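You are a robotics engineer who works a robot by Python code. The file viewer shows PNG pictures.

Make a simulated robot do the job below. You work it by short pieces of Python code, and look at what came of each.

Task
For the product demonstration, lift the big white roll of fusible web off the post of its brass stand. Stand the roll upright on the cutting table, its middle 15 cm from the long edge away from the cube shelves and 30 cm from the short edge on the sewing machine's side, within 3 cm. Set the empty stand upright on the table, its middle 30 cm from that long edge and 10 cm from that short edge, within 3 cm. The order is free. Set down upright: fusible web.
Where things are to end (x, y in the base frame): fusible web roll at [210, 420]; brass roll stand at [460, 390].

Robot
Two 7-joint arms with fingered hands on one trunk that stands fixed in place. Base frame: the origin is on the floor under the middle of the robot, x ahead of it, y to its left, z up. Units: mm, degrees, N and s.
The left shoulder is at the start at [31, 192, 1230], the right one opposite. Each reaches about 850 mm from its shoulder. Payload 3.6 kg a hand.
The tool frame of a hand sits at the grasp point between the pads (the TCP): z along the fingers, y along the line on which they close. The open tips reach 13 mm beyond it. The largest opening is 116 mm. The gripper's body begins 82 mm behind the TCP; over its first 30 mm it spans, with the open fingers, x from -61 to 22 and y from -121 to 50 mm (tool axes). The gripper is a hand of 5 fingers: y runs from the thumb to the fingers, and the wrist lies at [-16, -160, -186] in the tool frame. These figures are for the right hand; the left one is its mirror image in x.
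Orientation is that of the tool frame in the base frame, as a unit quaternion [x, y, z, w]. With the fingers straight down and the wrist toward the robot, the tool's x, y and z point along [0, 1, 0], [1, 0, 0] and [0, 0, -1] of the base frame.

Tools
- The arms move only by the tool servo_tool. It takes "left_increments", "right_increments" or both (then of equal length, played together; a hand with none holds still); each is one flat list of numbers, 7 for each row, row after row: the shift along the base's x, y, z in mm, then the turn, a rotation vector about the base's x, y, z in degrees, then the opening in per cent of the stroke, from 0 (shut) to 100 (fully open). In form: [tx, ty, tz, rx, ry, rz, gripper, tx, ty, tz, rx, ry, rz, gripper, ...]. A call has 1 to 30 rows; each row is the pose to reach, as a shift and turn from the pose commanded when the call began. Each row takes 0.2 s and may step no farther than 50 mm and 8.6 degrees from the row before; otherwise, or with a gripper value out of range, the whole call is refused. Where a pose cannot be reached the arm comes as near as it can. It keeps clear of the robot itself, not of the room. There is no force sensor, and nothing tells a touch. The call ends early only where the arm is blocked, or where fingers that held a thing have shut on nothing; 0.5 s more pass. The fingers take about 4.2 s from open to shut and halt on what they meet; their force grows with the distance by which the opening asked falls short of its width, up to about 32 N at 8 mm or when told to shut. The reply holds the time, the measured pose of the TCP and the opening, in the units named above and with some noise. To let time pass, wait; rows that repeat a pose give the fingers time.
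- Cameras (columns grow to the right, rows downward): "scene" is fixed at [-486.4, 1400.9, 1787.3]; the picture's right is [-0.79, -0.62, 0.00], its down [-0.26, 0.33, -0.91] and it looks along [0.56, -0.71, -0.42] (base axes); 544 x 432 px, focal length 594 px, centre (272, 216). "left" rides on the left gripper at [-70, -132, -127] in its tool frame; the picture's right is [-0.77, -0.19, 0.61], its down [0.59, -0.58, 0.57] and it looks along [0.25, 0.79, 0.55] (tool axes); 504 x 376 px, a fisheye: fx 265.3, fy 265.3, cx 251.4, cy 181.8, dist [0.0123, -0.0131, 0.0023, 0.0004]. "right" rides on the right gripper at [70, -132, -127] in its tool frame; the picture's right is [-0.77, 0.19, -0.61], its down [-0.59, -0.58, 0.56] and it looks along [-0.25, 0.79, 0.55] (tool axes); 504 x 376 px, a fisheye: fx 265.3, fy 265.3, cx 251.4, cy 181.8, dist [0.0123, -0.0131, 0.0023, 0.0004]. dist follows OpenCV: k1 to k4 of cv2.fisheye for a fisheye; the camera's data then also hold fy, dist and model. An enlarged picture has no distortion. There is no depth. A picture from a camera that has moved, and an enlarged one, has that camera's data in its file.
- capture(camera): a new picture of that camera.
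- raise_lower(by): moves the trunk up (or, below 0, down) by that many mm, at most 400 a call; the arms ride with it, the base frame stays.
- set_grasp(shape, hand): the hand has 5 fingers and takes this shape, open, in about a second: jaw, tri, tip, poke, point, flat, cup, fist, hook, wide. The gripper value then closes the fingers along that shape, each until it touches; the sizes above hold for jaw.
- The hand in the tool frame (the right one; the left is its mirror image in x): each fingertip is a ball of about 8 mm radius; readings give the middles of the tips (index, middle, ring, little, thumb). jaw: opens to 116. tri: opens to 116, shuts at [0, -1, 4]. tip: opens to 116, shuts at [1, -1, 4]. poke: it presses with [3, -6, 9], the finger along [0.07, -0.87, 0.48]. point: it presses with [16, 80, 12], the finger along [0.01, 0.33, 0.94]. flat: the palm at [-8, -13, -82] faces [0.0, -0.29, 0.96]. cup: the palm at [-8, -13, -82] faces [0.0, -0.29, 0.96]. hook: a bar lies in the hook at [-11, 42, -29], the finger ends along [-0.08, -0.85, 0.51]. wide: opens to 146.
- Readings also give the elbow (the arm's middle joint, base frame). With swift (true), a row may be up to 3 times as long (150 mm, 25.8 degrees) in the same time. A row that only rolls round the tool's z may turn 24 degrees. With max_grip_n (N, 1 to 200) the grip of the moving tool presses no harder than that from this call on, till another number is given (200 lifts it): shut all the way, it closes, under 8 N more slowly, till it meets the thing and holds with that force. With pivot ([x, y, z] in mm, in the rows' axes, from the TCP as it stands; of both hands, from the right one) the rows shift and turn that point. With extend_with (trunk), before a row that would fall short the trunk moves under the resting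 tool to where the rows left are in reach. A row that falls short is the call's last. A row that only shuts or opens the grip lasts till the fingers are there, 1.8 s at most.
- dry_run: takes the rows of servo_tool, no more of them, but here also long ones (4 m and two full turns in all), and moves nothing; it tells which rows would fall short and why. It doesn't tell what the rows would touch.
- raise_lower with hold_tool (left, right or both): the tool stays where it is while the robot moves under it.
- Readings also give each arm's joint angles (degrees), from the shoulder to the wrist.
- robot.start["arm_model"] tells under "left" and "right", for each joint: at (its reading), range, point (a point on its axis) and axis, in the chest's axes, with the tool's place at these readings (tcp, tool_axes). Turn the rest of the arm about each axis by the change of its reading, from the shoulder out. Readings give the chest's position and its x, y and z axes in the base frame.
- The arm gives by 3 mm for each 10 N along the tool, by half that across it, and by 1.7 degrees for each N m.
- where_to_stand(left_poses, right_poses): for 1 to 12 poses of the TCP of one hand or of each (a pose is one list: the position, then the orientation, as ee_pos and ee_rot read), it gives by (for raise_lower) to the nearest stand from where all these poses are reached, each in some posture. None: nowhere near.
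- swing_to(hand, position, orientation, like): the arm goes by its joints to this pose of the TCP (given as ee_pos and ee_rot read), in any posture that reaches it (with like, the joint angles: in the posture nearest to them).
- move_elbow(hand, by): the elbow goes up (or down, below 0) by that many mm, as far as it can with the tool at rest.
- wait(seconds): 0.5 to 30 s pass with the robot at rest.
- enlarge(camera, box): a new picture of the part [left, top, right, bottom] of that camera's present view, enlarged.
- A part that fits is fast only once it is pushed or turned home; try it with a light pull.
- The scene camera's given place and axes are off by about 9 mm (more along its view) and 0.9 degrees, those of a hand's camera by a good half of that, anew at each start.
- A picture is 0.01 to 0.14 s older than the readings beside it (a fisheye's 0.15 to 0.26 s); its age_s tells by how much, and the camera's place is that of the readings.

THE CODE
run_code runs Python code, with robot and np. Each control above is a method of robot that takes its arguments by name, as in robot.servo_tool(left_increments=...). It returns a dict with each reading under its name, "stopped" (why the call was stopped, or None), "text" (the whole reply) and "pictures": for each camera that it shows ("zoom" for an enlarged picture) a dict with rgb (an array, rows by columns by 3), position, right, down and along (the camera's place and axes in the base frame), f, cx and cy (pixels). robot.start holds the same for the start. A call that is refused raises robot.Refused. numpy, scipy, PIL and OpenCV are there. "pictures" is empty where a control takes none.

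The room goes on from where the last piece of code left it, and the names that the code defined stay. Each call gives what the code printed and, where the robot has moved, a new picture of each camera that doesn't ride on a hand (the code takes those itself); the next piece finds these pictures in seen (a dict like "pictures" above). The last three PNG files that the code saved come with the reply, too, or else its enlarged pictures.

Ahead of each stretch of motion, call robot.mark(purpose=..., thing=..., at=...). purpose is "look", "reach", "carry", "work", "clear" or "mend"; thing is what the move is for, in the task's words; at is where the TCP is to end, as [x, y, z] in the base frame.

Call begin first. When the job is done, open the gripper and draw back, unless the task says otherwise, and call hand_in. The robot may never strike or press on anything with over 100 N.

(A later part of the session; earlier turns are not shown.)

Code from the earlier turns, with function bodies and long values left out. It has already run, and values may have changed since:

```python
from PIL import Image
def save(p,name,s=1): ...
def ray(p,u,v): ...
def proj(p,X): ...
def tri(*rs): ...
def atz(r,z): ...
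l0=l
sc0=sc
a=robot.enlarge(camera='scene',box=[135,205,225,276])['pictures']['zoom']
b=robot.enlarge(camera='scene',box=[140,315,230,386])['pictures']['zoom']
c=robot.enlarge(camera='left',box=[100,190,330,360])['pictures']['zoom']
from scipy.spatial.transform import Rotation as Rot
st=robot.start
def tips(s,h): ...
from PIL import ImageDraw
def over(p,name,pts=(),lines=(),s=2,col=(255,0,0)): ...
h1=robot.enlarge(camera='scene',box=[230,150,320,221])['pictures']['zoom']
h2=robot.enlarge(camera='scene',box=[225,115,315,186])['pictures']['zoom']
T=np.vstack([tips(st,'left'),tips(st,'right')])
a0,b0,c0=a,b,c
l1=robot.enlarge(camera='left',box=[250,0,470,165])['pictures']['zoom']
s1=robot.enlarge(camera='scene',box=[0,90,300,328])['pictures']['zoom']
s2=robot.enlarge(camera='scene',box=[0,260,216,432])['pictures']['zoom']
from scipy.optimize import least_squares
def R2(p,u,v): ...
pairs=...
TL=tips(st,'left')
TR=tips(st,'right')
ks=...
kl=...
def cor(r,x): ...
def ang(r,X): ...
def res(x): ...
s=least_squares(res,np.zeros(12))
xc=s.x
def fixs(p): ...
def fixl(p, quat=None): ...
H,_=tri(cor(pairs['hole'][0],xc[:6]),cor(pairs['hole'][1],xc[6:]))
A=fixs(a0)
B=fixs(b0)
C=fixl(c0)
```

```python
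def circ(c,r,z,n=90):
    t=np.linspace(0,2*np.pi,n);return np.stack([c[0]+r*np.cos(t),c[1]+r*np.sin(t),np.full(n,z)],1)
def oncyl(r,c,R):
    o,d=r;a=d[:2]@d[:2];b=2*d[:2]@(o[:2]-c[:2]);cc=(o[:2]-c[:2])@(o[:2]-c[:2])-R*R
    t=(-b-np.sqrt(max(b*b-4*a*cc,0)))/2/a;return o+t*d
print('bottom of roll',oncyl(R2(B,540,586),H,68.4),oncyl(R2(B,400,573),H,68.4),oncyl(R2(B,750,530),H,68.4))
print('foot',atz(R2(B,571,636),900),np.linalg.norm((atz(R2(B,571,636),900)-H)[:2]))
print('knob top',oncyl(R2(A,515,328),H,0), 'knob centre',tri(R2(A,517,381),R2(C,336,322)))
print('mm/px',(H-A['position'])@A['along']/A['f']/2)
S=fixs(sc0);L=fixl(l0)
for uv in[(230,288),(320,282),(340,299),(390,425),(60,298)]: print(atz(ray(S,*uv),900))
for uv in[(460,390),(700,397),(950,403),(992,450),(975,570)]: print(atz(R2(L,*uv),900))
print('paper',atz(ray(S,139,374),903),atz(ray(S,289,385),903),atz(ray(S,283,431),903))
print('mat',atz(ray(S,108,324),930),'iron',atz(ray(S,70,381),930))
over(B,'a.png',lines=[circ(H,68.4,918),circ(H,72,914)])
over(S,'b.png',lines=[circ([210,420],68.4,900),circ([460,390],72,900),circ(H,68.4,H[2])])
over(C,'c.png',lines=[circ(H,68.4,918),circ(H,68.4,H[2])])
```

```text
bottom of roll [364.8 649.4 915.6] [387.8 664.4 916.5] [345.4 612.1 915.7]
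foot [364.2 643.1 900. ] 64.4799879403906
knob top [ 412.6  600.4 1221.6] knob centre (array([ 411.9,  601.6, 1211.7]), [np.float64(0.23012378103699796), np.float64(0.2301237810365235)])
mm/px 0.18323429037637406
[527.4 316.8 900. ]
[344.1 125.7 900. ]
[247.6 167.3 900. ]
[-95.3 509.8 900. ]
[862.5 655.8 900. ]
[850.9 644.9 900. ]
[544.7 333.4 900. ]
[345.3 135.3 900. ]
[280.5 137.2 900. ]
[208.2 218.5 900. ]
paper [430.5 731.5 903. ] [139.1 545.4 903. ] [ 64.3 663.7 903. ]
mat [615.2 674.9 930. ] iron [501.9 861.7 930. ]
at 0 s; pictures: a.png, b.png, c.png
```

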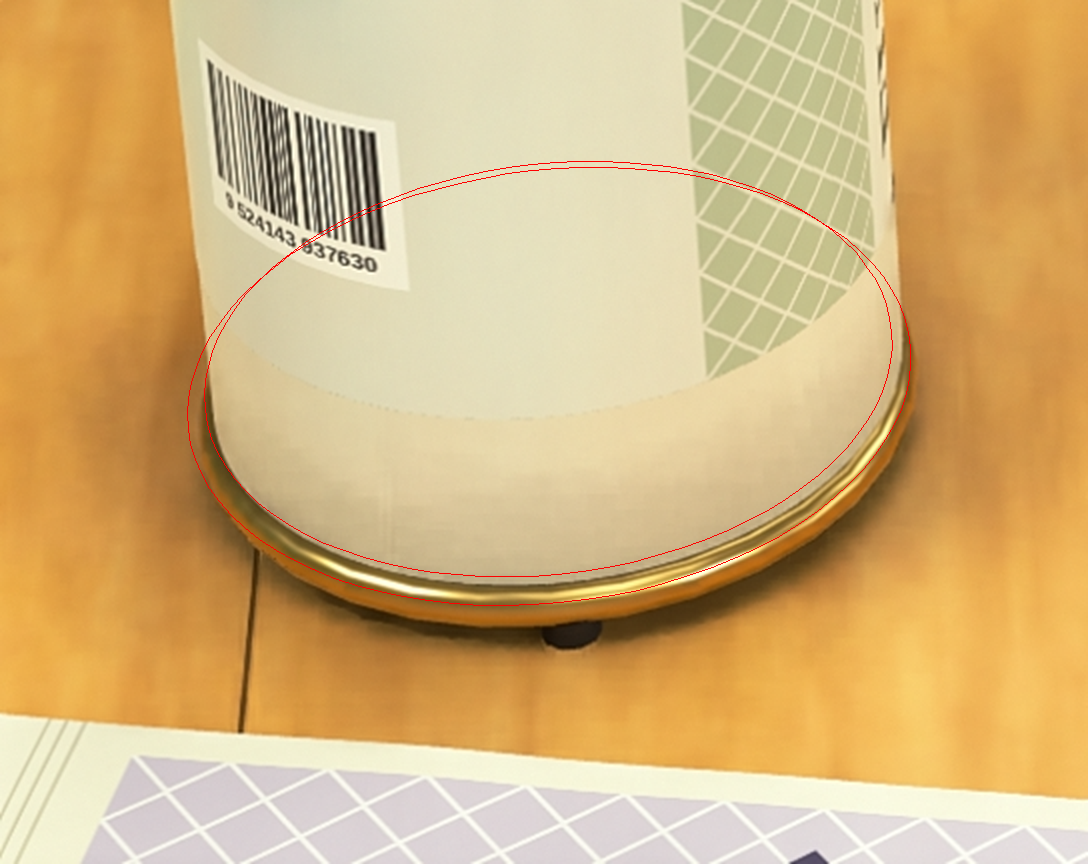

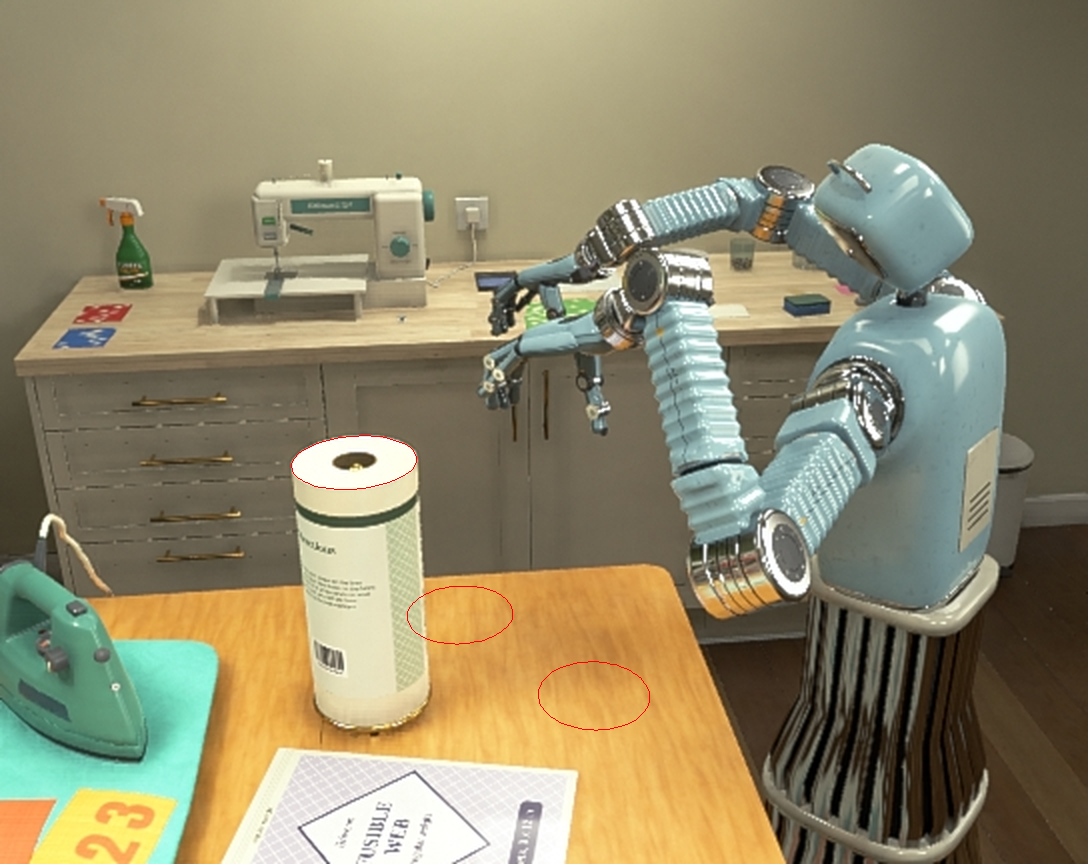

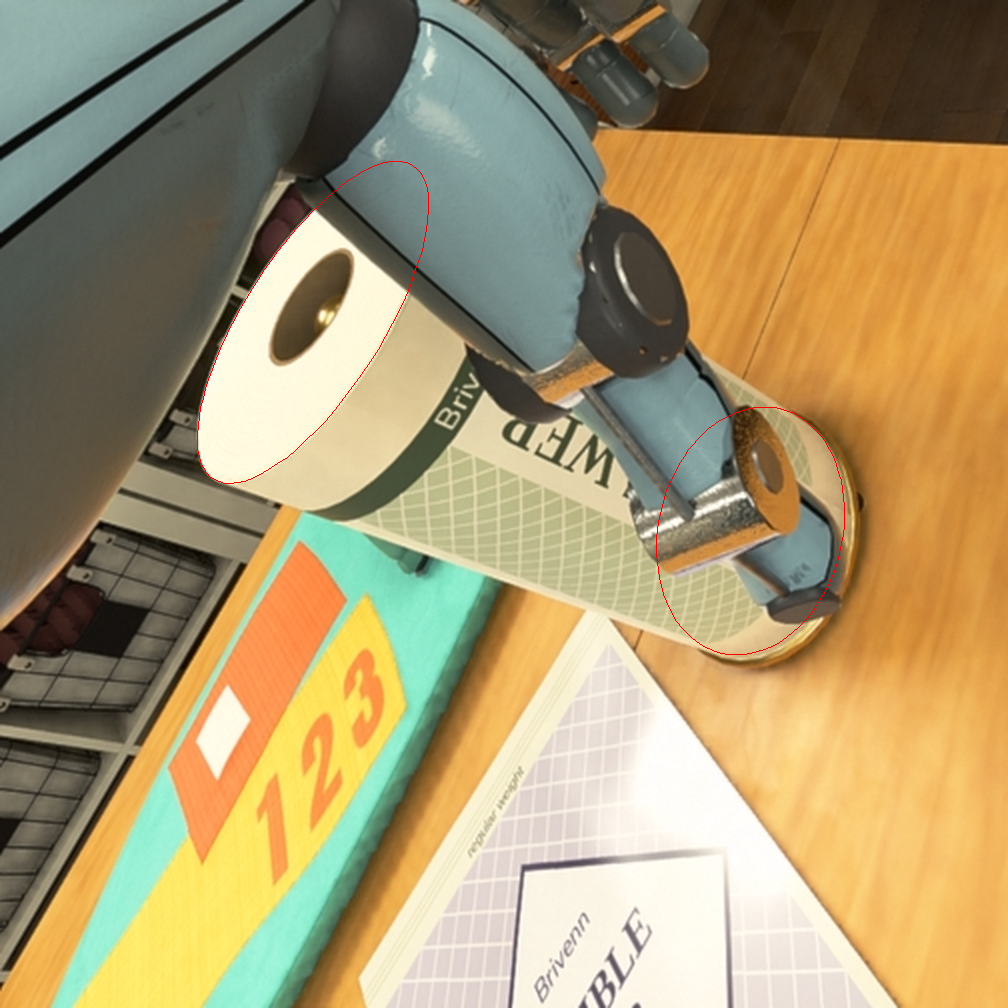

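```python
am=st['arm_model']['left']
q0=np.array(am['at']);rng=np.array(am['range']);P=np.array(am['point']);AX=np.array(am['axis']);AX/=np.linalg.norm(AX,axis=1)[:,None]
def fk(q,s=st,dz=0):
    R=np.eye(3);t=np.zeros(3);pts=[]
    for i in range(7):
        pts.append(R@P[i]+t)
        Ri=Rot.from_rotvec(AX[i]*np.radians(q[i]-q0[i])).as_matrix()
        t=R@(P[i]-Ri@P[i])+t;R=R@Ri
    Cx=np.array(s['chest axes']).T;cp=np.array(s['chest position'])+[0,0,dz]
    return Cx@(R@np.array(am['tcp'])+t)+cp,Cx@R@np.array(am['tool_axes']).T,np.array(pts)@Cx.T+cp
print(fk(q0))
def side(phi,pitch=0):
    # tool z horizontal at heading phi, index up; pitch tips z downward about tool y
    p=np.radians(phi);z=np.array([np.cos(p),np.sin(p),0]);x=np.array([0,0,-1.]);y=np.cross(z,x)
    return Rot.from_rotvec(y*np.radians(pitch))*Rot.from_matrix(np.stack([x,y,z],1))
def ik(pos,R,qi,s=st,dz=0,w=0.02):
    def f(q):
        p,M,_=fk(q,s,dz);return np.concatenate([p-pos,np.degrees(Rot.from_matrix(M@R.as_matrix().T).as_rotvec())*4,w*(q-qi)])
    r=least_squares(f,np.clip(qi,rng[:,0]+2.1,rng[:,1]-2.1),bounds=(rng[:,0]+2,rng[:,1]-2));return r.x,np.linalg.norm(r.fun[:6])
print(side(-90,90).as_quat())
for phi in(0,-20,-40,-60,-80):
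    q=q0.copy();print('phi',phi)
    for pos in([413,601,1140],[413,601,1465],[210,420,1465],[210,420,1125]):
        q,e=ik(np.array(pos,float),side(phi),q);pts=fk(q)[2];print(pos,q,round(e,1),'elbow',pts[3],'wrist',pts[5])
    print(robot.where_to_stand(left_poses=[list(map(float,p))+list(side(phi).as_quat()) for p in([413,601,1140],[413,601,1465],[210,420,1465],[210,420,1125])])['text'])
```

```text
(array([ 286. ,  408.2, 1254.6]), array([[-0.,  1., -0.],
       [ 1.,  0., -0.],
       [-0., -0., -1.]]), array([[  39.8,  124.3, 1228.4],
       [  31. ,  191.7, 1231. ],
       [   9.2,  281.6, 1216.5],
       [ -27.7,  498.7, 1207.1],
       [  23.2,  493.2, 1289.1],
       [ 125.9,  424.3, 1440.9],
       [ 166.8,  424.3, 1404.1]]))
[ 0.7  0.7 -0.   0. ]
phi 0
[413, 601, 1140] [ 37.4  -0.9  81.  126.4  20.  -56.1  46. ] 0.0 elbow [224.7 195.8 969.9] wrist [ 226.7  441.  1123.8]
[413, 601, 1465] [ 75.2  37.1  56.  116.2 -14.4 -93.8  55.4] 0.0 elbow [ 338.2  328.3 1206.5] wrist [ 226.7  440.9 1448.8]
[210, 420, 1465] [ 132.4   23.2   38.9  142.   -79.8 -113.    -5.5] 30.4 elbow [ 284.   164.4 1474.7] wrist [  16.2  273.2 1490.5]
[210, 420, 1125] [ 168.   105.8   96.   142.   -64.3 -113.  -113.8] 78.6 elbow [  49.6  485.7 1337.8] wrist [  11.3  351.  1084.5]
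by: None
phi -20
[413, 601, 1140] [ 17.   14.9  73.9 116.5  47.8 -61.8  52.1] 0.0 elbow [126.5 294.7 944. ] wrist [ 183.2  514.3 1123.8]
[413, 601, 1465] [ 41.1  63.8  58.3 105.4  36.6 -91.1  84.1] 0.0 elbow [ 189.6  464.7 1163.7] wrist [ 183.2  514.3 1448.8]
[210, 420, 1465] [  -7.6   82.2  112.5  138.6   79.2 -113.   126.6] 0.0 elbow [  11.   504.4 1217.3] wrist [ -19.8  333.4 1448.8]
[210, 420, 1125] [  30.7    1.7  136.6  142.    88.1 -113.    38.5] 35.7 elbow [169.5 211.6 941.3] wrist [ -31.5  371.4 1074.8]
by: None
phi -40
[413, 601, 1140] [  3.4  31.4  67.8  98.1  80.6 -60.9  42.7] 0.0 elbow [ 52.8 377.4 975.7] wrist [ 167.4  598.1 1123.8]
[413, 601, 1465] [ 12.   77.6  66.3  86.3  77.7 -70.9  78. ] 0.0 elbow [  80.   501.2 1190.4] wrist [ 167.4  598.1 1448.8]
[210, 420, 1465] [   9.5   77.4  104.3  126.1   90.4 -110.6  111.6] 0.0 elbow [  54.9  502.8 1187.5] wrist [ -35.6  417.1 1448.8]
[210, 420, 1125] [  17.5    5.3  121.4  138.5   95.  -113.    49.9] 0.0 elbow [104.9 242.8 925.3] wrist [ -35.6  417.1 1108.8]
by: 0.0
phi -60
[413, 601, 1140] [  6.   45.6  65.7  72.  100.8 -77.1  25.2] 0.0 elbow [  67.9  433.2 1029.5] wrist [ 181.3  682.3 1123.8]
[413, 601, 1465] [ 17.3  87.   57.7  57.6 105.9 -77.4  52.2] 0.0 elbow [  86.8  502.5 1242.5] wrist [ 181.3  682.3 1448.8]
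[210, 420, 1465] [   9.4   74.1  101.1  111.8  104.3 -104.3   98.9] 0.0 elbow [  57.6  499.9 1170.5] wrist [ -21.7  501.3 1448.8]
[210, 420, 1125] [   7.4   12.6  106.8  123.2  104.7 -113.    48.8] 0.0 elbow [ 54.7 287.  929.9] wrist [ -21.7  501.3 1108.8]
by: 0.0
phi -80
[413, 601, 1140] [  26.4   66.6   63.7   21.6   93.4 -104.2    1.1] 0.2 elbow [ 136.4  481.2 1147.6] wrist [ 222.9  756.4 1123.8]
[413, 601, 1465] [  94.4   88.7   69.2   11.    30.7 -107.7   22.7] 16.5 elbow [ 140.   472.2 1348.1] wrist [ 213.2  736.6 1440.5]
[210, 420, 1465] [168.  145.  -80.9  95.9 129.3 -95.1  75.2] 9.4 elbow [   1.7  481.4 1190.4] wrist [  21.6  579.8 1461.9]
[210, 420, 1125] [ 128.1  145.  -137.3   78.4  162.   -88.6   -9.4] 114.3 elbow [ -70.   466.8 1223.4] wrist [ 126.9  671.6 1167.8]
by: None
at 0 s; pictures: scene
```

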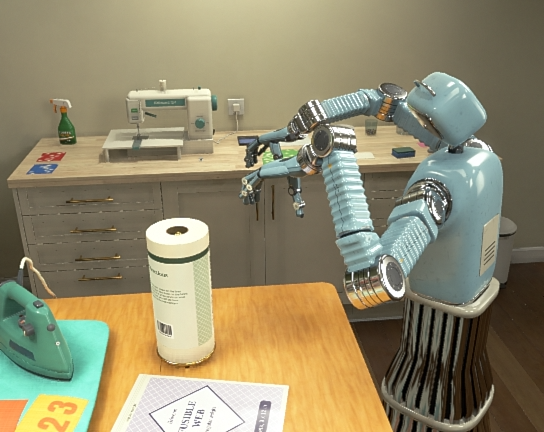

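```python
robot.mark(purpose='reach',thing='fusible web roll',at=[413,601,1150])
r=robot.set_grasp(shape='wide',hand='left');print(r['text']);cur=r
h3=fixs(robot.enlarge(camera='scene',box=[230,150,320,221])['pictures']['zoom'])
l2=fixl(robot.enlarge(camera='left',box=[120,110,350,350])['pictures']['zoom'])
over(h3,'a.png',tips(r,'left'));over(l2,'b.png',tips(r,'left'))
```

```text
t: 0.9
left_ee_pos: [285.0, 408.8, 1255.0]
left_ee_rot: [0.707, 0.707, 0.0, -0.001]
left_opening: 141.6
left_shape: wide
left_fingertips: [[-9.5, 80.4, -4.1], [10.3, 80.7, -5.0], [27.6, 81.3, -8.9], [43.1, 74.0, -26.8], [-0.3, -80.4, -2.9]]
left_joint angles: [-26.4, 77.3, 87.7, 125.5, 100.3, -97.4, 20.8]
left_elbow: [-29.9, 499.8, 1209.6]
right_ee_pos: [593.9, 68.8, 1181.4]
right_ee_rot: [0.707, 0.707, 0.0, 0.0]
right_opening: 116.0
right_shape: jaw
right_fingertips: [[9.4, 66.3, 4.5], [-10.8, 66.0, 5.4], [-28.6, 66.0, 0.1], [-43.5, 67.2, -20.9], [-0.1, -67.1, 3.8]]
right_joint angles: [111.1, 36.8, -79.4, 92.5, -116.2, 80.3, -96.7]
right_elbow: [348.4, -223.9, 1361.0]
trunk travel left (down, up): [-422.0, 341.0]
chest position: [20.2, 0.2, 1229.6]
chest axes: [[0.9978, -0.0002, -0.066], [0.0001, 1.0, -0.0004], [0.066, 0.0003, 0.9978]]
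at 1 s; pictures: scene, a.png, b.png
```

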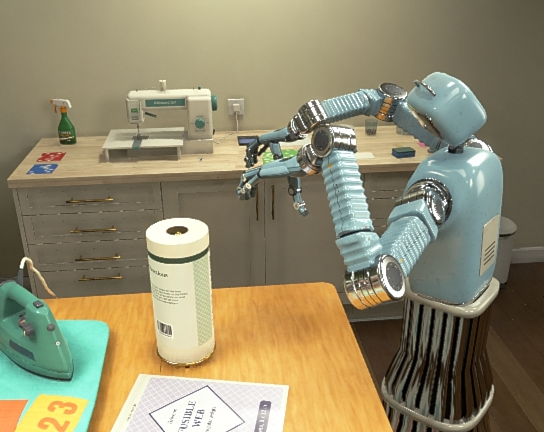

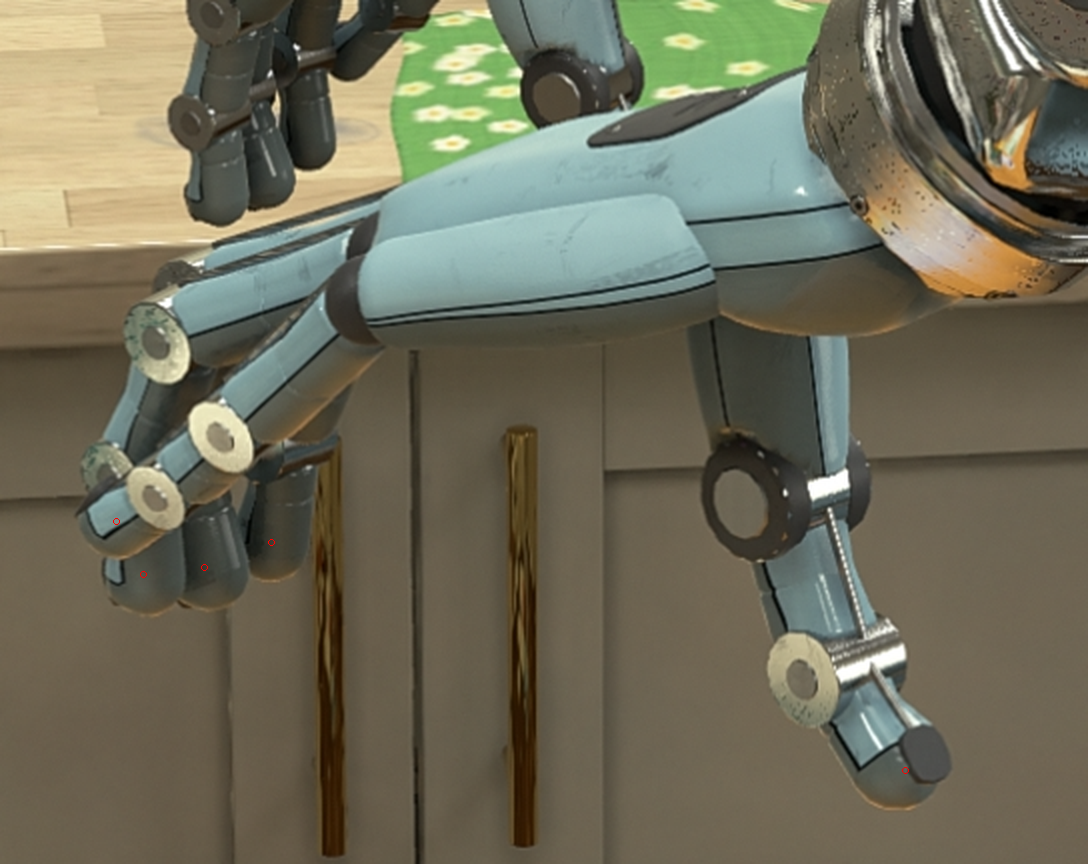

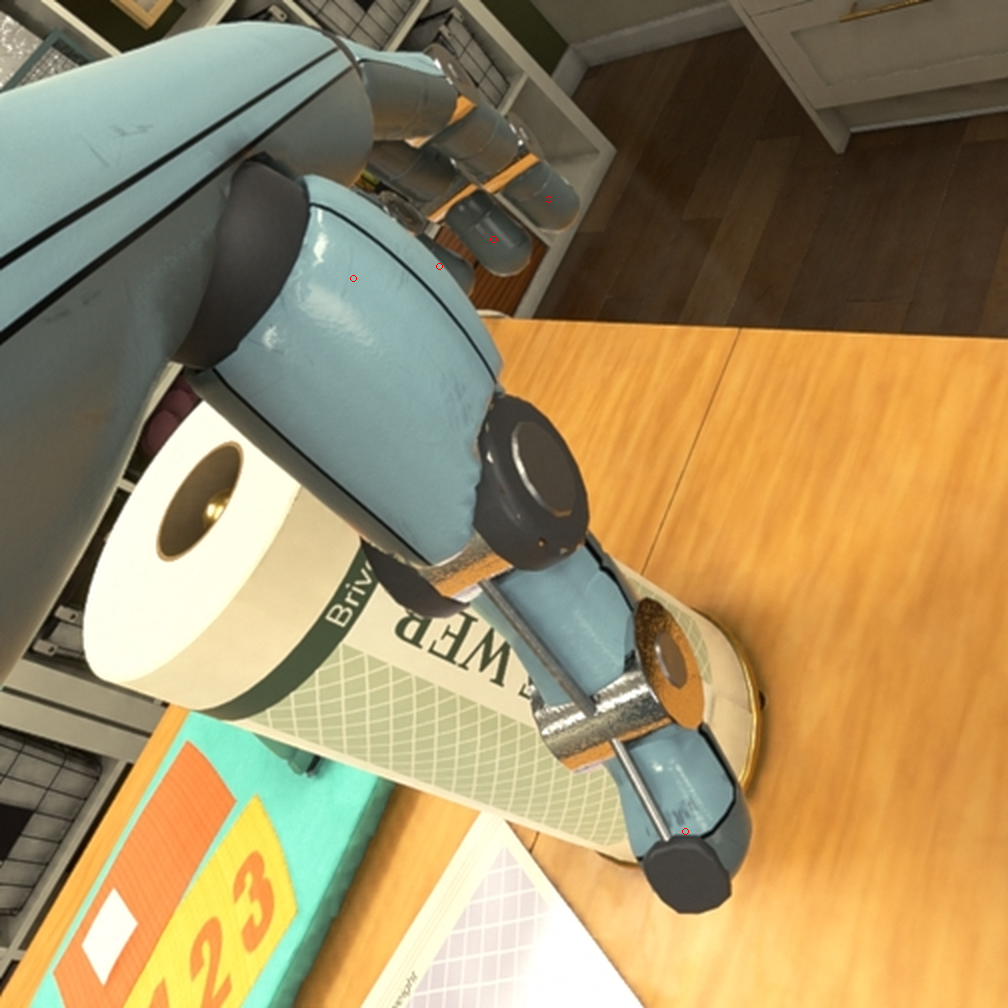

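```python
r=robot.capture(camera='left');print(r['text'])
Rt=Rot.from_quat(cur['left_ee_rot']);pt=np.array(cur['left_ee_pos'])
def tool(X): return Rt.inv().apply(X-pt)
for n,u,v in[('IP',(842,667),(622,697)),('MCP',(790,490),(478,520)),('tip',(893,760),(688,818)),('idx tip',(276,545),(549,200)),('idx DIP',(290,452),(508,160)),('mid tip',(210,572),(497,243))]:
    X,e=tri(R2(h3,*u),R2(l2,*v));print(n,tool(X),round(e[0],1))
def onx(r,x):
    o=tool(r[0]);d=Rt.inv().apply(r[1]);return o+d*(x-o[0])/d[0]
for n,u,x in[('ring PIP',(156,343),36),('ring DIP',(104,468),35),('little PIP',(219,437),52),('little DIP',(155,497),51),('little MCP',(345,305),52),('thumb IP disc',(800,680),10),('thumb MCP disc',(738,505),14)]:
    print(n,onx(R2(h3,*u),x))
print((pt-h3['position'])@h3['along']/h3['f']/2)
h4=fixs(robot.enlarge(camera='scene',box=[278,178,328,218])['pictures']['zoom']);save(h4,'a.png',2)
```

```text
taken
IP [ -2.9 -65.1 -17.4] 1.5
MCP [ -5.  -50.5 -48.2] 1.3
tip [ -1.  -78.2  -3.4] 1.0
idx tip [-9.7 79.7 -4. ] 0.3
idx DIP [-10.8  76.5 -23.7] 0.2
mid tip [ 9.9 79.7 -4.1] 0.1
ring PIP [ 36.   69.4 -61.9]
ring DIP [ 35.   84.3 -32.6]
little PIP [ 52.   39.9 -54.9]
little DIP [ 51.   57.  -38.4]
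little MCP [ 52.    9.1 -88.1]
thumb IP disc [ 10.  -63.6 -19.8]
thumb MCP disc [ 14.  -51.9 -52.6]
0.19033412173179495
at 1 s; pictures: a.png
```

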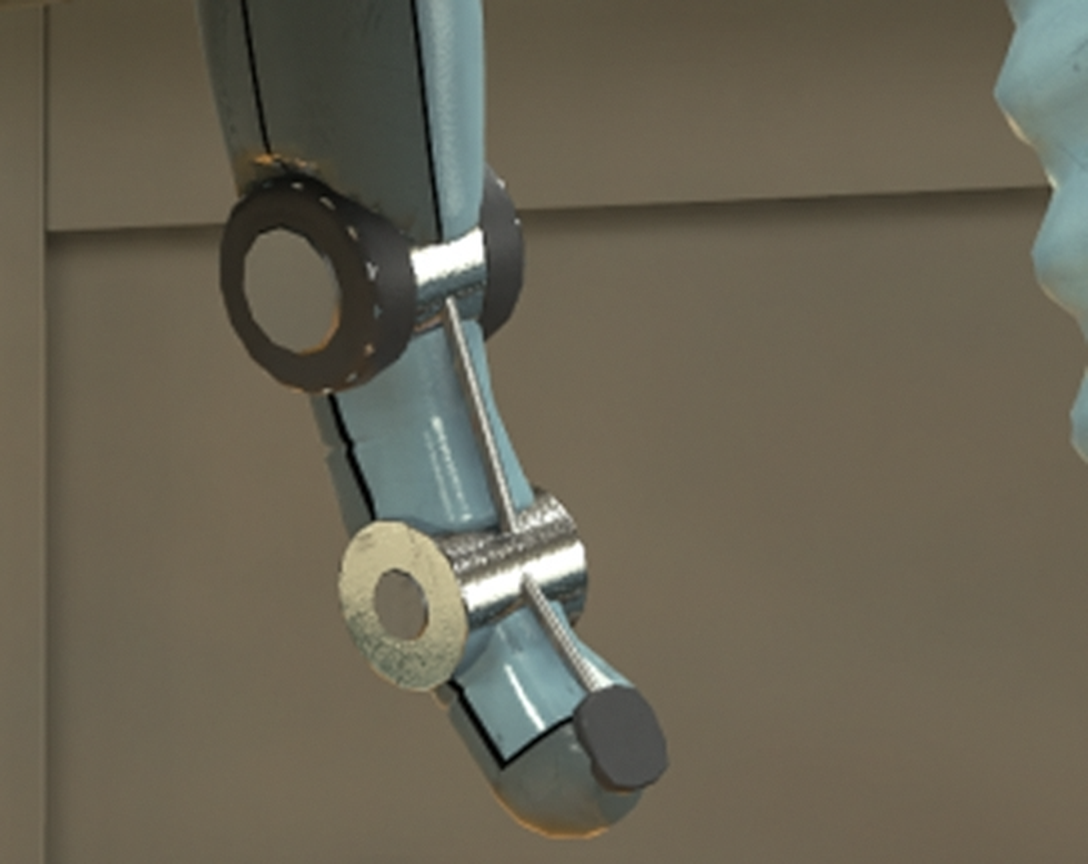

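```python
from scipy.spatial.transform import Slerp
def sim(way,q,dz,s=st,n=8,show=True):
    out=[]
    for (p0,Ra),(p1,Rb) in zip(way[:-1],way[1:]):
        sl=Slerp([0,1],Rot.concatenate([Ra,Rb]));emax=0;mm=999;ez=1e9
        for t in np.linspace(0,1,n+1)[1:]:
            q,e=ik(np.array(p0)*(1-t)+np.array(p1)*t,sl(t),q,s,dz);emax=max(e,emax);mm=min(mm,np.min(np.minimum(q-rng[:,0],rng[:,1]-q)));ez=min(ez,fk(q,s,dz)[2][3][2])
        if show: print(np.array(p1),q,'err',round(emax,1),'margin',round(mm),'elbow',fk(q,s,dz)[2][3])
    return q
def tcp_for(c,R,z,dy=7,dzz=12):
    p=np.array([c[0],c[1],z],float)-R.apply([0,dy,dzz]);return p
for dz in(150,250):
  for f1,f2 in((-35,-60),(-50,-50),(-45,-70)):
    print('dz',dz,f1,f2)
    Ra,Rb=side(f1),side(f2)
    way=[(pt+[0,0,dz],Rt),(tcp_for(H,Ra,1200,7,80),Ra),(tcp_for(H,Ra,1170),Ra),(tcp_for(H,Ra,1500),Ra),(tcp_for([210,420],Rb,1450),Rb),(tcp_for([210,420],Rb,1154),Rb),([413,601,1200],side(-60,90)),([460,390,1200],side(-80,90))]
    sim(way,q0,dz,n=5)
```

```text
dz 150 -35 -60
[ 343.3  640.9 1200. ] [ -2.4  25.   74.3  88.5  91.  -60.7  24. ] err 0.0 margin 21 elbow [  16.2  349.6 1108.4]
[ 399.   601.9 1170. ] [  2.2  18.6  68.6  91.6  85.4 -55.3  22.4] err 0.0 margin 42 elbow [  44.5  317.4 1091. ]
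[ 399.   601.9 1500. ] [  7.3  56.5  70.8 104.2  68.8 -70.4  76.5] err 0.0 margin 37 elbow [  70.7  466.8 1229.9]
[ 197.9  426.9 1450. ] [ -5.4  39.8 104.5 125.2 114.  -96.2  77.4] err 0.0 margin 19 elbow [ -10.1  413.1 1161.4]
[ 197.9  426.9 1154. ] [   1.5    2.2  102.3  107.1  100.2 -111.8   21.3] err 0.0 margin 3 elbow [  21.7  232.7 1068.1]
[ 413  601 1200] [  9.9  45.6  49.2 105.8  35.2 -92.4   2.1] err 0.0 margin 6 elbow [  94.3  428.7 1179.1]
[ 460  390 1200] [  15.6   37.4   30.6  128.2   36.7 -101.9   11.3] err 0.0 margin 13 elbow [ 132.1  388.4 1150.4]
dz 150 -50 -50
[ 356.1  657.5 1200. ] [ -0.4  41.6  70.6  61.2 104.2 -74.4  10. ] err 0.0 margin 25 elbow [  33.4  420.  1163.1]
[ 399.8  605.4 1170. ] [  1.8  31.9  65.9  72.4 100.2 -68.1  11.7] err 0.0 margin 42 elbow [  45.3  379.7 1127.2]
[ 399.8  605.4 1500. ] [  0.4  64.8  69.5  85.8  95.2 -67.6  58.9] err 0.0 margin 47 elbow [  44.4  486.3 1269.9]
[ 196.9  424.7 1450. ] [-17.5  33.7 105.5 134.  111.9 -82.3  78.9] err 0.0 margin 10 elbow [ -76.2  383.8 1157.5]
[ 196.9  424.7 1154. ] [ -4.8  -6.5  97.8 114.8 102.4 -97.6  19.6] err 0.0 margin 9 elbow [ -11.   185.4 1069.1]
[ 413  601 1200] [  6.4  48.6  47.3 105.6  38.3 -89.6   5.9] err 0.0 margin 19 elbow [  77.5  439.3 1188.8]
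[ 460  390 1200] [ 13.   41.9  28.6 128.1  39.6 -98.5  15.7] err 0.0 margin 16 elbow [ 117.8  407.3 1162.8]
dz 150 -45 -70
[ 351.3  652.3 1200. ] [ -1.7  35.6  72.2  71.6 100.6 -69.3  15. ] err 0.0 margin 24 elbow [  23.9  396.7 1141.3]
[ 399.4  604.3 1170. ] [  1.5  27.3  67.   79.5  95.9 -63.4  15.4] err 0.0 margin 47 elbow [  42.   359.2 1113.1]
[ 399.4  604.3 1500. ] [  1.   62.1  70.4  92.4  87.2 -66.4  65.4] err 0.0 margin 48 elbow [  45.4  480.9 1256.3]
[ 199.3  428.9 1450. ] [-11.   41.8  98.1 116.8 122.4 -93.   68.8] err 0.0 margin 22 elbow [ -33.7  420.1 1175.4]
[ 199.3  428.9 1154. ] [  -5.8    8.3   90.4   99.2  106.4 -110.2   18.7] err 0.0 margin 5 elbow [ -13.9  265.9 1078.4]
[ 413  601 1200] [  5.   49.7  46.6 105.6  39.5 -88.5   7.3] err 0.0 margin 9 elbow [  71.4  443.2 1192.9]
[ 460  390 1200] [ 12.1  43.7  27.8 128.   40.6 -97.1  17.3] err 0.0 margin 16 elbow [ 112.7  414.1 1168.1]
dz 250 -35 -60
[ 343.3  640.9 1200. ] [  0.6  22.   75.4  72.   97.3 -62.8   2.9] err 0.0 margin 20 elbow [  32.   335.4 1199.7]
[ 399.   601.9 1170. ] [  5.6  16.2  71.7  73.4  94.  -57.9  -0.9] err 0.0 margin 39 elbow [  62.1  305.3 1186.7]
[ 399.   601.9 1500. ] [  5.3  41.   70.8 107.7  69.5 -66.1  64.7] err 0.0 margin 36 elbow [  62.2  417.3 1261.2]
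[ 197.9  426.9 1450. ] [-12.8  20.4  96.8 125.6 115.9 -91.   55.9] err 0.0 margin 18 elbow [ -54.4  325.6 1210.2]
[ 197.9  426.9 1154. ] [  -7.3    0.1   88.9   88.7  100.5 -103.4   -1.2] err 0.0 margin 12 elbow [ -21.6  221.  1172.2]
[ 413  601 1200] [  7.5  32.3  49.6 103.   28.8 -80.9  -6.5] err 0.0 margin 17 elbow [  83.2  376.2 1227.9]
[ 460  390 1200] [  8.1  20.7  30.9 124.8  26.  -89.   -2.7] err 0.0 margin 19 elbow [  92.4  314.8 1194.3]
dz 250 -50 -50
[ 356.1  657.5 1200. ] [  4.6  43.5  70.9  35.8 104.9 -79.5 -12.1] err 0.0 margin 23 elbow [  58.9  426.7 1271.1]
[ 399.8  605.4 1170. ] [  6.5  32.   67.9  49.7 102.2 -73.   -9.7] err 0.0 margin 37 elbow [  69.7  379.7 1228.7]
[ 399.8  605.4 1500. ] [  0.3  51.   68.4  89.4  94.3 -67.   48.8] err 0.0 margin 45 elbow [  40.2  452.  1302.9]
[ 196.9  424.7 1450. ] [-21.   13.5  95.2 134.3 113.5 -78.   56.2] err 0.0 margin 10 elbow [-100.1  286.3 1212.4]
[ 196.9  424.7 1154. ] [-11.3  -7.7  85.9  96.3 103.9 -91.7  -1.8] err 0.0 margin 13 elbow [ -40.   177.5 1175.3]
[ 413  601 1200] [  5.3  34.2  47.7 102.9  30.5 -79.3  -3.8] err 0.0 margin 22 elbow [  72.2  384.7 1232.8]
[ 460  390 1200] [  6.5  23.7  29.  124.7  27.5 -87.3   0.5] err 0.0 margin 19 elbow [  83.9  329.  1199.5]
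dz 250 -45 -70
[ 351.3  652.3 1200. ] [  2.1  34.9  72.8  51.6 103.  -73.2  -5.4] err 0.0 margin 22 elbow [  43.9  393.5 1238. ]
[ 399.4  604.3 1170. ] [  5.5  26.2  69.3  59.1  99.9 -67.6  -6.1] err 0.0 margin 43 elbow [  63.5  354.  1210.7]
[ 399.4  604.3 1500. ] [  0.4  47.9  69.2  95.9  87.2 -64.7  54.5] err 0.0 margin 48 elbow [  39.5  442.1 1289.1]
[ 199.3  428.9 1450. ] [-16.3  25.9  90.2 117.1 122.9 -91.8  49.9] err 0.0 margin 23 elbow [ -68.   351.1 1229.6]
[ 199.3  428.9 1154. ] [ -11.1    8.3   79.6   80.3  104.7 -105.6   -3.6] err 0.0 margin 9 elbow [ -38.5  264.3 1183.2]
[ 413  601 1200] [  4.   35.5  46.4 102.8  31.5 -78.3  -2. ] err 0.0 margin 17 elbow [  65.5  390.  1236.4]
[ 460  390 1200] [  5.5  25.5  27.8 124.7  28.3 -86.3   2.5] err 0.0 margin 19 elbow [  78.8  337.9 1203.3]
at 1 s; pictures: none, as the robot has not moved
```

```python
Ra=side(-40);G=tcp_for(H,Ra,1168,5.5,15);print(G)
robot.mark(purpose='reach',thing='fusible web roll',at=[float(v) for v in G])
cur=robot.raise_lower(by=220,hold_tool='left');print(cur['text'])
from scipy.interpolate import CubicSpline
HS=[]
def chain(pts,r):
    pts=np.array(pts,float)
    for a_,b_ in zip(pts[:-1],pts[1:]):
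        for t in np.linspace(0,1,5): HS.append(list(a_*(1-t)+b_*t)+[r])
for x in(-10,10,28): chain([(x,82,-5),(x,79,-26),(x,66,-57),(x,18,-87),(x,-80,-120)],8.5)
chain([(43,74,-27),(45,56,-39),(47,38,-56),(49,9,-88),(49,-60,-110)],8)
chain([(0,-81,-3),(0,-63.5,-18.5)],9);chain([(0,-51,-50),(0,-42,-95)],14)
HS+=[[16,-160,-186,65],[-70,-132,-127,30],[16,-110,-140,45]];HS=np.array(HS)
def clear(p,R,c,rad,ztop,S=None):
    S=HS if S is None else S
    X=R.apply(S[:,:3])+p;dr=np.linalg.norm(X[:,:2]-np.array(c)[:2],axis=1)-rad;dz=X[:,2]-ztop
    d=np.where((dr>0)&(dz>0),np.hypot(dr,dz),np.maximum(dr,dz))-S[:,3];return d.min()
def bez(ctrl,t):
    c=[np.array(x,float) for x in ctrl]
    while len(c)>1:c=[a_*(1-t)+b_*t for a_,b_ in zip(c[:-1],c[1:])]
    return c[0]
def ease(t,a=0.25):
    t=np.clip(t,0,1);v=1/(1-a)
    return np.where(t<a,v*t*t/2/a,np.where(t>1-a,1-v*(1-t)**2/2/a,v*(t-a/2)))
cmd=[np.array(cur['left_ee_pos']),Rot.from_quat(cur['left_ee_rot'])]
def rows(path):
    out=[];pp,Rp=cmd;ms=0;mr=0
    for p,R,g in path:
        out+=list(p-cmd[0])+list(np.degrees((R*cmd[1].inv()).as_rotvec()))+[g]
        ms=max(ms,np.linalg.norm(p-pp));mr=max(mr,np.degrees((R*Rp.inv()).magnitude()));pp,Rp=p,R
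    print('rows',len(path),'max step',round(ms,1),round(mr,1));return [float(v) for v in out]
def go(path,**k):
    global cur
    cur=robot.servo_tool(left_increments=rows(path),**k);cmd[0]=path[-1][0].copy();cmd[1]=path[-1][1]
    print('stopped',cur['stopped']);print('\n'.join(x for x in cur['text'].split('\n') if not x.startswith('right')));print('cmd',cmd[0]);return cur
PG=tcp_for(H,Ra,1168,2.5,45)
sl=Slerp([0,1],Rot.concatenate([cmd[1],Ra]));n=22
ctrl=[cmd[0],[215,520,1300],[235,730,1290],PG-Ra.apply([0,0,75]),PG]
path=[(bez(ctrl,float(ease(t))),sl(float(ease(t/0.85,0.2))),100) for t in np.linspace(0,1,n+1)[1:]]
for p,R,g in path: print(p,round(clear(p,R,H,68.5,1225)))
print(robot.dry_run(left_increments=rows(path))['text'])
```

```text
[ 397.8  606.1 1168. ]
t: 4.5
left_ee_pos: [286.2, 408.8, 1253.6]
left_ee_rot: [0.707, 0.707, 0.0, 0.0]
left_opening: 142.0
left_shape: wide
left_fingertips: [[-9.0, 80.9, -5.3], [9.9, 81.9, -4.4], [28.1, 82.6, -9.3], [45.6, 78.5, -32.0], [-0.3, -80.4, -2.9]]
left_joint angles: [-32.7, 46.1, 53.6, 140.1, 71.5, -76.7, 5.4]
left_elbow: [-118.5, 424.6, 1283.6]
right_ee_pos: [594.2, 67.6, 1399.7]
right_ee_rot: [0.707, 0.707, -0.001, 0.0]
right_opening: 116.0
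right_shape: jaw
right_fingertips: [[9.4, 66.3, 4.5], [-10.8, 66.0, 5.4], [-28.6, 66.0, 0.1], [-43.5, 67.2, -20.9], [-0.1, -67.1, 3.8]]
right_joint angles: [108.7, 34.7, -81.8, 87.7, -114.9, 76.5, -99.0]
right_elbow: [329.2, -219.2, 1588.0]
trunk travel left (down, up): [-642.0, 121.0]
chest position: [1.0, 0.9, 1447.3]
chest axes: [[1.0, 0.0, -0.004], [0.0, 1.0, -0.0004], [0.004, 0.0004, 1.0]]
[ 284.6  411.3 1254.6] 96
[ 280.2  418.9 1257.5] 91
[ 273.4  432.1 1261.9] 82
[ 265.3  451.7 1267.2] 71
[ 257.   477.7 1272.3] 61
[ 250.4  509.3 1275.8] 55
[ 247.   540.7 1276.4] 53
[ 246.9  570.1 1274.2] 51
[ 249.7  596.5 1269.2] 51
[ 255.2  619.1 1261.7] 54
[ 263.1  637.5 1252.1] 56
[ 273.2  651.2 1240.7] 57
[ 285.1  660.2 1228.1] 56
[ 298.4  664.3 1214.9] 55
[ 312.8  664.1 1201.8] 54
[ 327.9  659.8 1189.7] 49
[ 343.   652.4 1179.5] 41
[ 355.5  644.3 1173.1] 33
[ 365.   637.2 1169.7] 25
[ 371.6  632.  1168.3] 19
[ 375.5  628.8 1168. ] 15
[ 376.8  627.7 1168. ] 14
rows 22 max step 32.4 6.7
every row is in reach
left fingertips at the last pose, as now bent (base frame): [[425.0, 693.0, 1177.0], [425.0, 693.0, 1158.0], [422.0, 696.0, 1140.0], [402.0, 708.0, 1123.0], [323.0, 568.0, 1168.0]]
at 5 s; pictures: scene
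```

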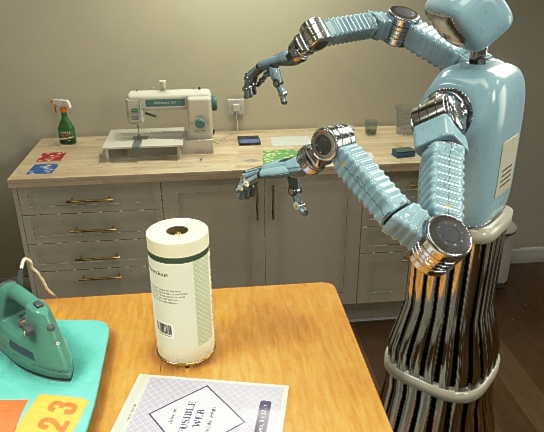

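```python
go(path)
s3=fixs(robot.enlarge(camera='scene',box=[120,195,260,306])['pictures']['zoom'])
l3=fixl(robot.enlarge(camera='left',box=[120,100,380,360])['pictures']['zoom'])
over(s3,'a.png',tips(cur,'left'),[circ(H,68.4,H[2])]);over(l3,'b.png',tips(cur,'left'),[circ(H,68.4,H[2]),circ(H,68.4,1168)])
```

```text
rows 22 max step 32.4 6.7
stopped None
t: 9.2
left_ee_pos: [375.9, 626.7, 1167.4]
left_ee_rot: [0.242, 0.664, -0.244, 0.664]
left_opening: 142.0
left_shape: wide
left_fingertips: [[-9.0, 80.9, -5.3], [9.9, 81.9, -4.4], [28.1, 82.6, -9.3], [45.6, 78.5, -32.0], [-0.3, -80.4, -2.9]]
left_joint angles: [-2.4, 27.3, 62.7, 66.0, 104.8, -58.1, -0.4]
left_elbow: [21.7, 360.8, 1183.8]
left joints allow a turn about the tool's z of: [20.0, -90.0]
trunk travel left (down, up): [-642.0, 121.0]
chest position: [1.1, 0.8, 1447.3]
chest axes: [[1.0, 0.0, -0.0041], [0.0, 1.0, -0.0003], [0.0041, 0.0003, 1.0]]
cmd [ 376.8  627.7 1168. ]
at 9 s; pictures: scene, a.png, b.png
```

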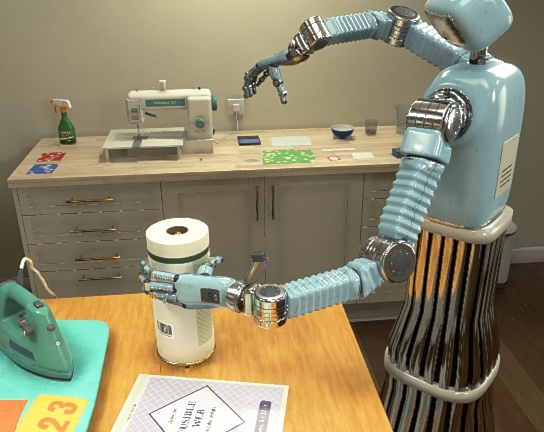

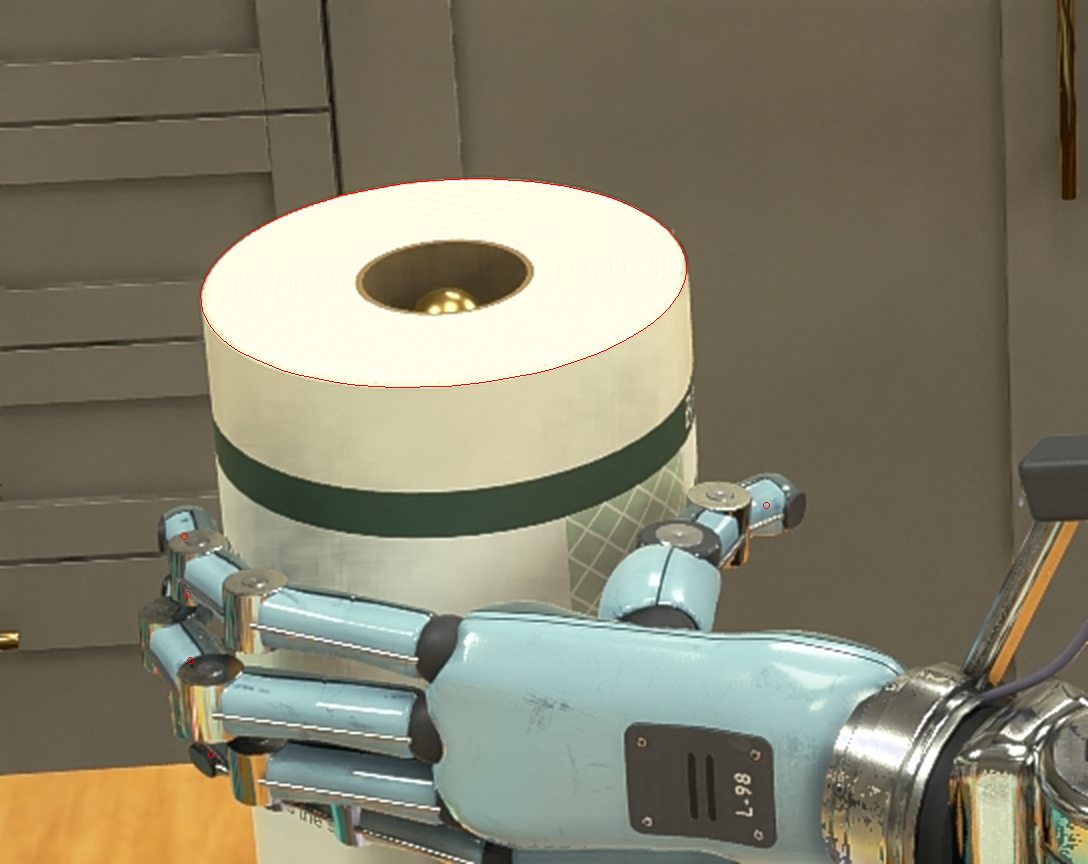

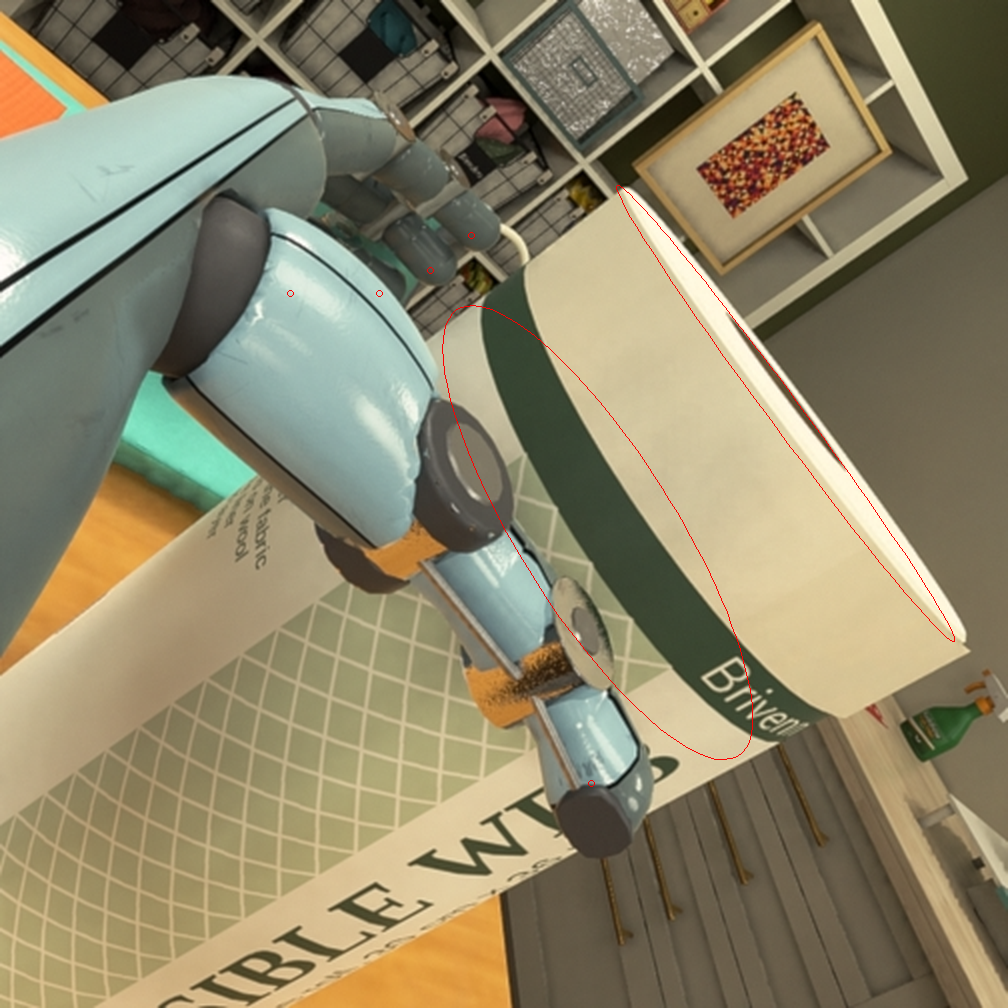

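```python
sil=[R2(l3,600,205),R2(l3,530,262),R2(l3,488,292),R2(l3,940,664),R2(l3,850,712),R2(l3,520,878),R2(s3,203,320),R2(s3,213,420),R2(s3,688,290),R2(s3,695,430)]
def f(x):
    o=[]
    for p,d in sil:
        n=np.array([-d[1],d[0]])/np.hypot(d[0],d[1]);o.append(abs(n@(x[:2]-p[:2]))-x[2])
    return o
s=least_squares(f,[413,601,68.4]);print(s.x,s.fun)
Rt=Rot.from_quat(cur['left_ee_rot']);pt=np.array(cur['left_ee_pos'])
print(tool(np.array([s.x[0],s.x[1],1168])))
for n,u,v in[('IP disc',(718,494),(586,630)),('MCP disc',(676,533),(472,464))]:
    X,e=tri(R2(s3,*u),R2(l3,*v));print(n,tool(X),round(e[0],1))
print('idx DIP',onx(R2(s3,197,541),-18),'PIP',onx(R2(s3,255,580),-19), 'tip',onx(R2(s3,188,535),-9))
```

```text
[414.6 598.8  69. ] [ 0.4 -0.2  0.4  0.7  0.8 -0.5 -0.2 -0.3 -0.6 -0.5]
[-0.6  3.7 47.6]
IP disc [-14.2 -65.7 -17.9] 0.6
MCP disc [-19.5 -51.3 -49.2] 0.1
idx DIP [-18.   76.8 -25.4] PIP [-19.   61.5 -52.2] tip [-9.  80.1 -4.8]
at 9 s; pictures: none, as the robot has not moved
```

```python
Hc=np.array([414.6,598.8,1225.]);p0=cmd[0].copy();G=p0+Ra.apply([0,-3,37.5])
robot.mark(purpose='reach',thing='fusible web roll',at=[float(v) for v in G])
go([(p0+(G-p0)*float(ease(t,.35)),Ra,100) for t in np.linspace(0,1,7)[1:]])
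def look(box=[120,195,260,306],lbox=[120,100,380,360],lines=()):
    global s3,l3,Rt,pt
    Rt=Rot.from_quat(cur['left_ee_rot']);pt=np.array(cur['left_ee_pos'])
    s3=fixs(robot.enlarge(camera='scene',box=box)['pictures']['zoom'])
    l3=fixl(robot.enlarge(camera='left',box=lbox)['pictures']['zoom']) if lbox else fixl(robot.capture(camera='left')['pictures']['left'])
    over(s3,'a.png',tips(cur,'left'),lines);over(l3,'b.png',tips(cur,'left'),lines)
look(lines=[circ(H,68.4,H[2])])
```

```text
rows 6 max step 9.6 0
stopped None
t: 10.8
left_ee_pos: [401.7, 602.4, 1168.7]
left_ee_rot: [0.242, 0.663, -0.244, 0.665]
left_opening: 145.7
left_shape: wide
left_fingertips: [[-9.0, 80.9, -5.3], [9.9, 81.9, -4.4], [28.1, 82.6, -9.3], [45.6, 78.5, -32.0], [0.2, -79.8, -4.0]]
left_joint angles: [-1.3, 23.8, 59.9, 71.5, 102.0, -54.2, 2.1]
left_elbow: [27.1, 339.7, 1171.4]
left joints allow a turn about the tool's z of: [30.0, -90.0]
trunk travel left (down, up): [-642.0, 121.0]
chest position: [0.6, 0.9, 1447.3]
chest axes: [[1.0, 0.0006, -0.0037], [-0.0006, 1.0, -0.0004], [0.0037, 0.0004, 1.0]]
cmd [ 403.6  601.3 1168. ]
at 11 s; pictures: scene, a.png, b.png
```

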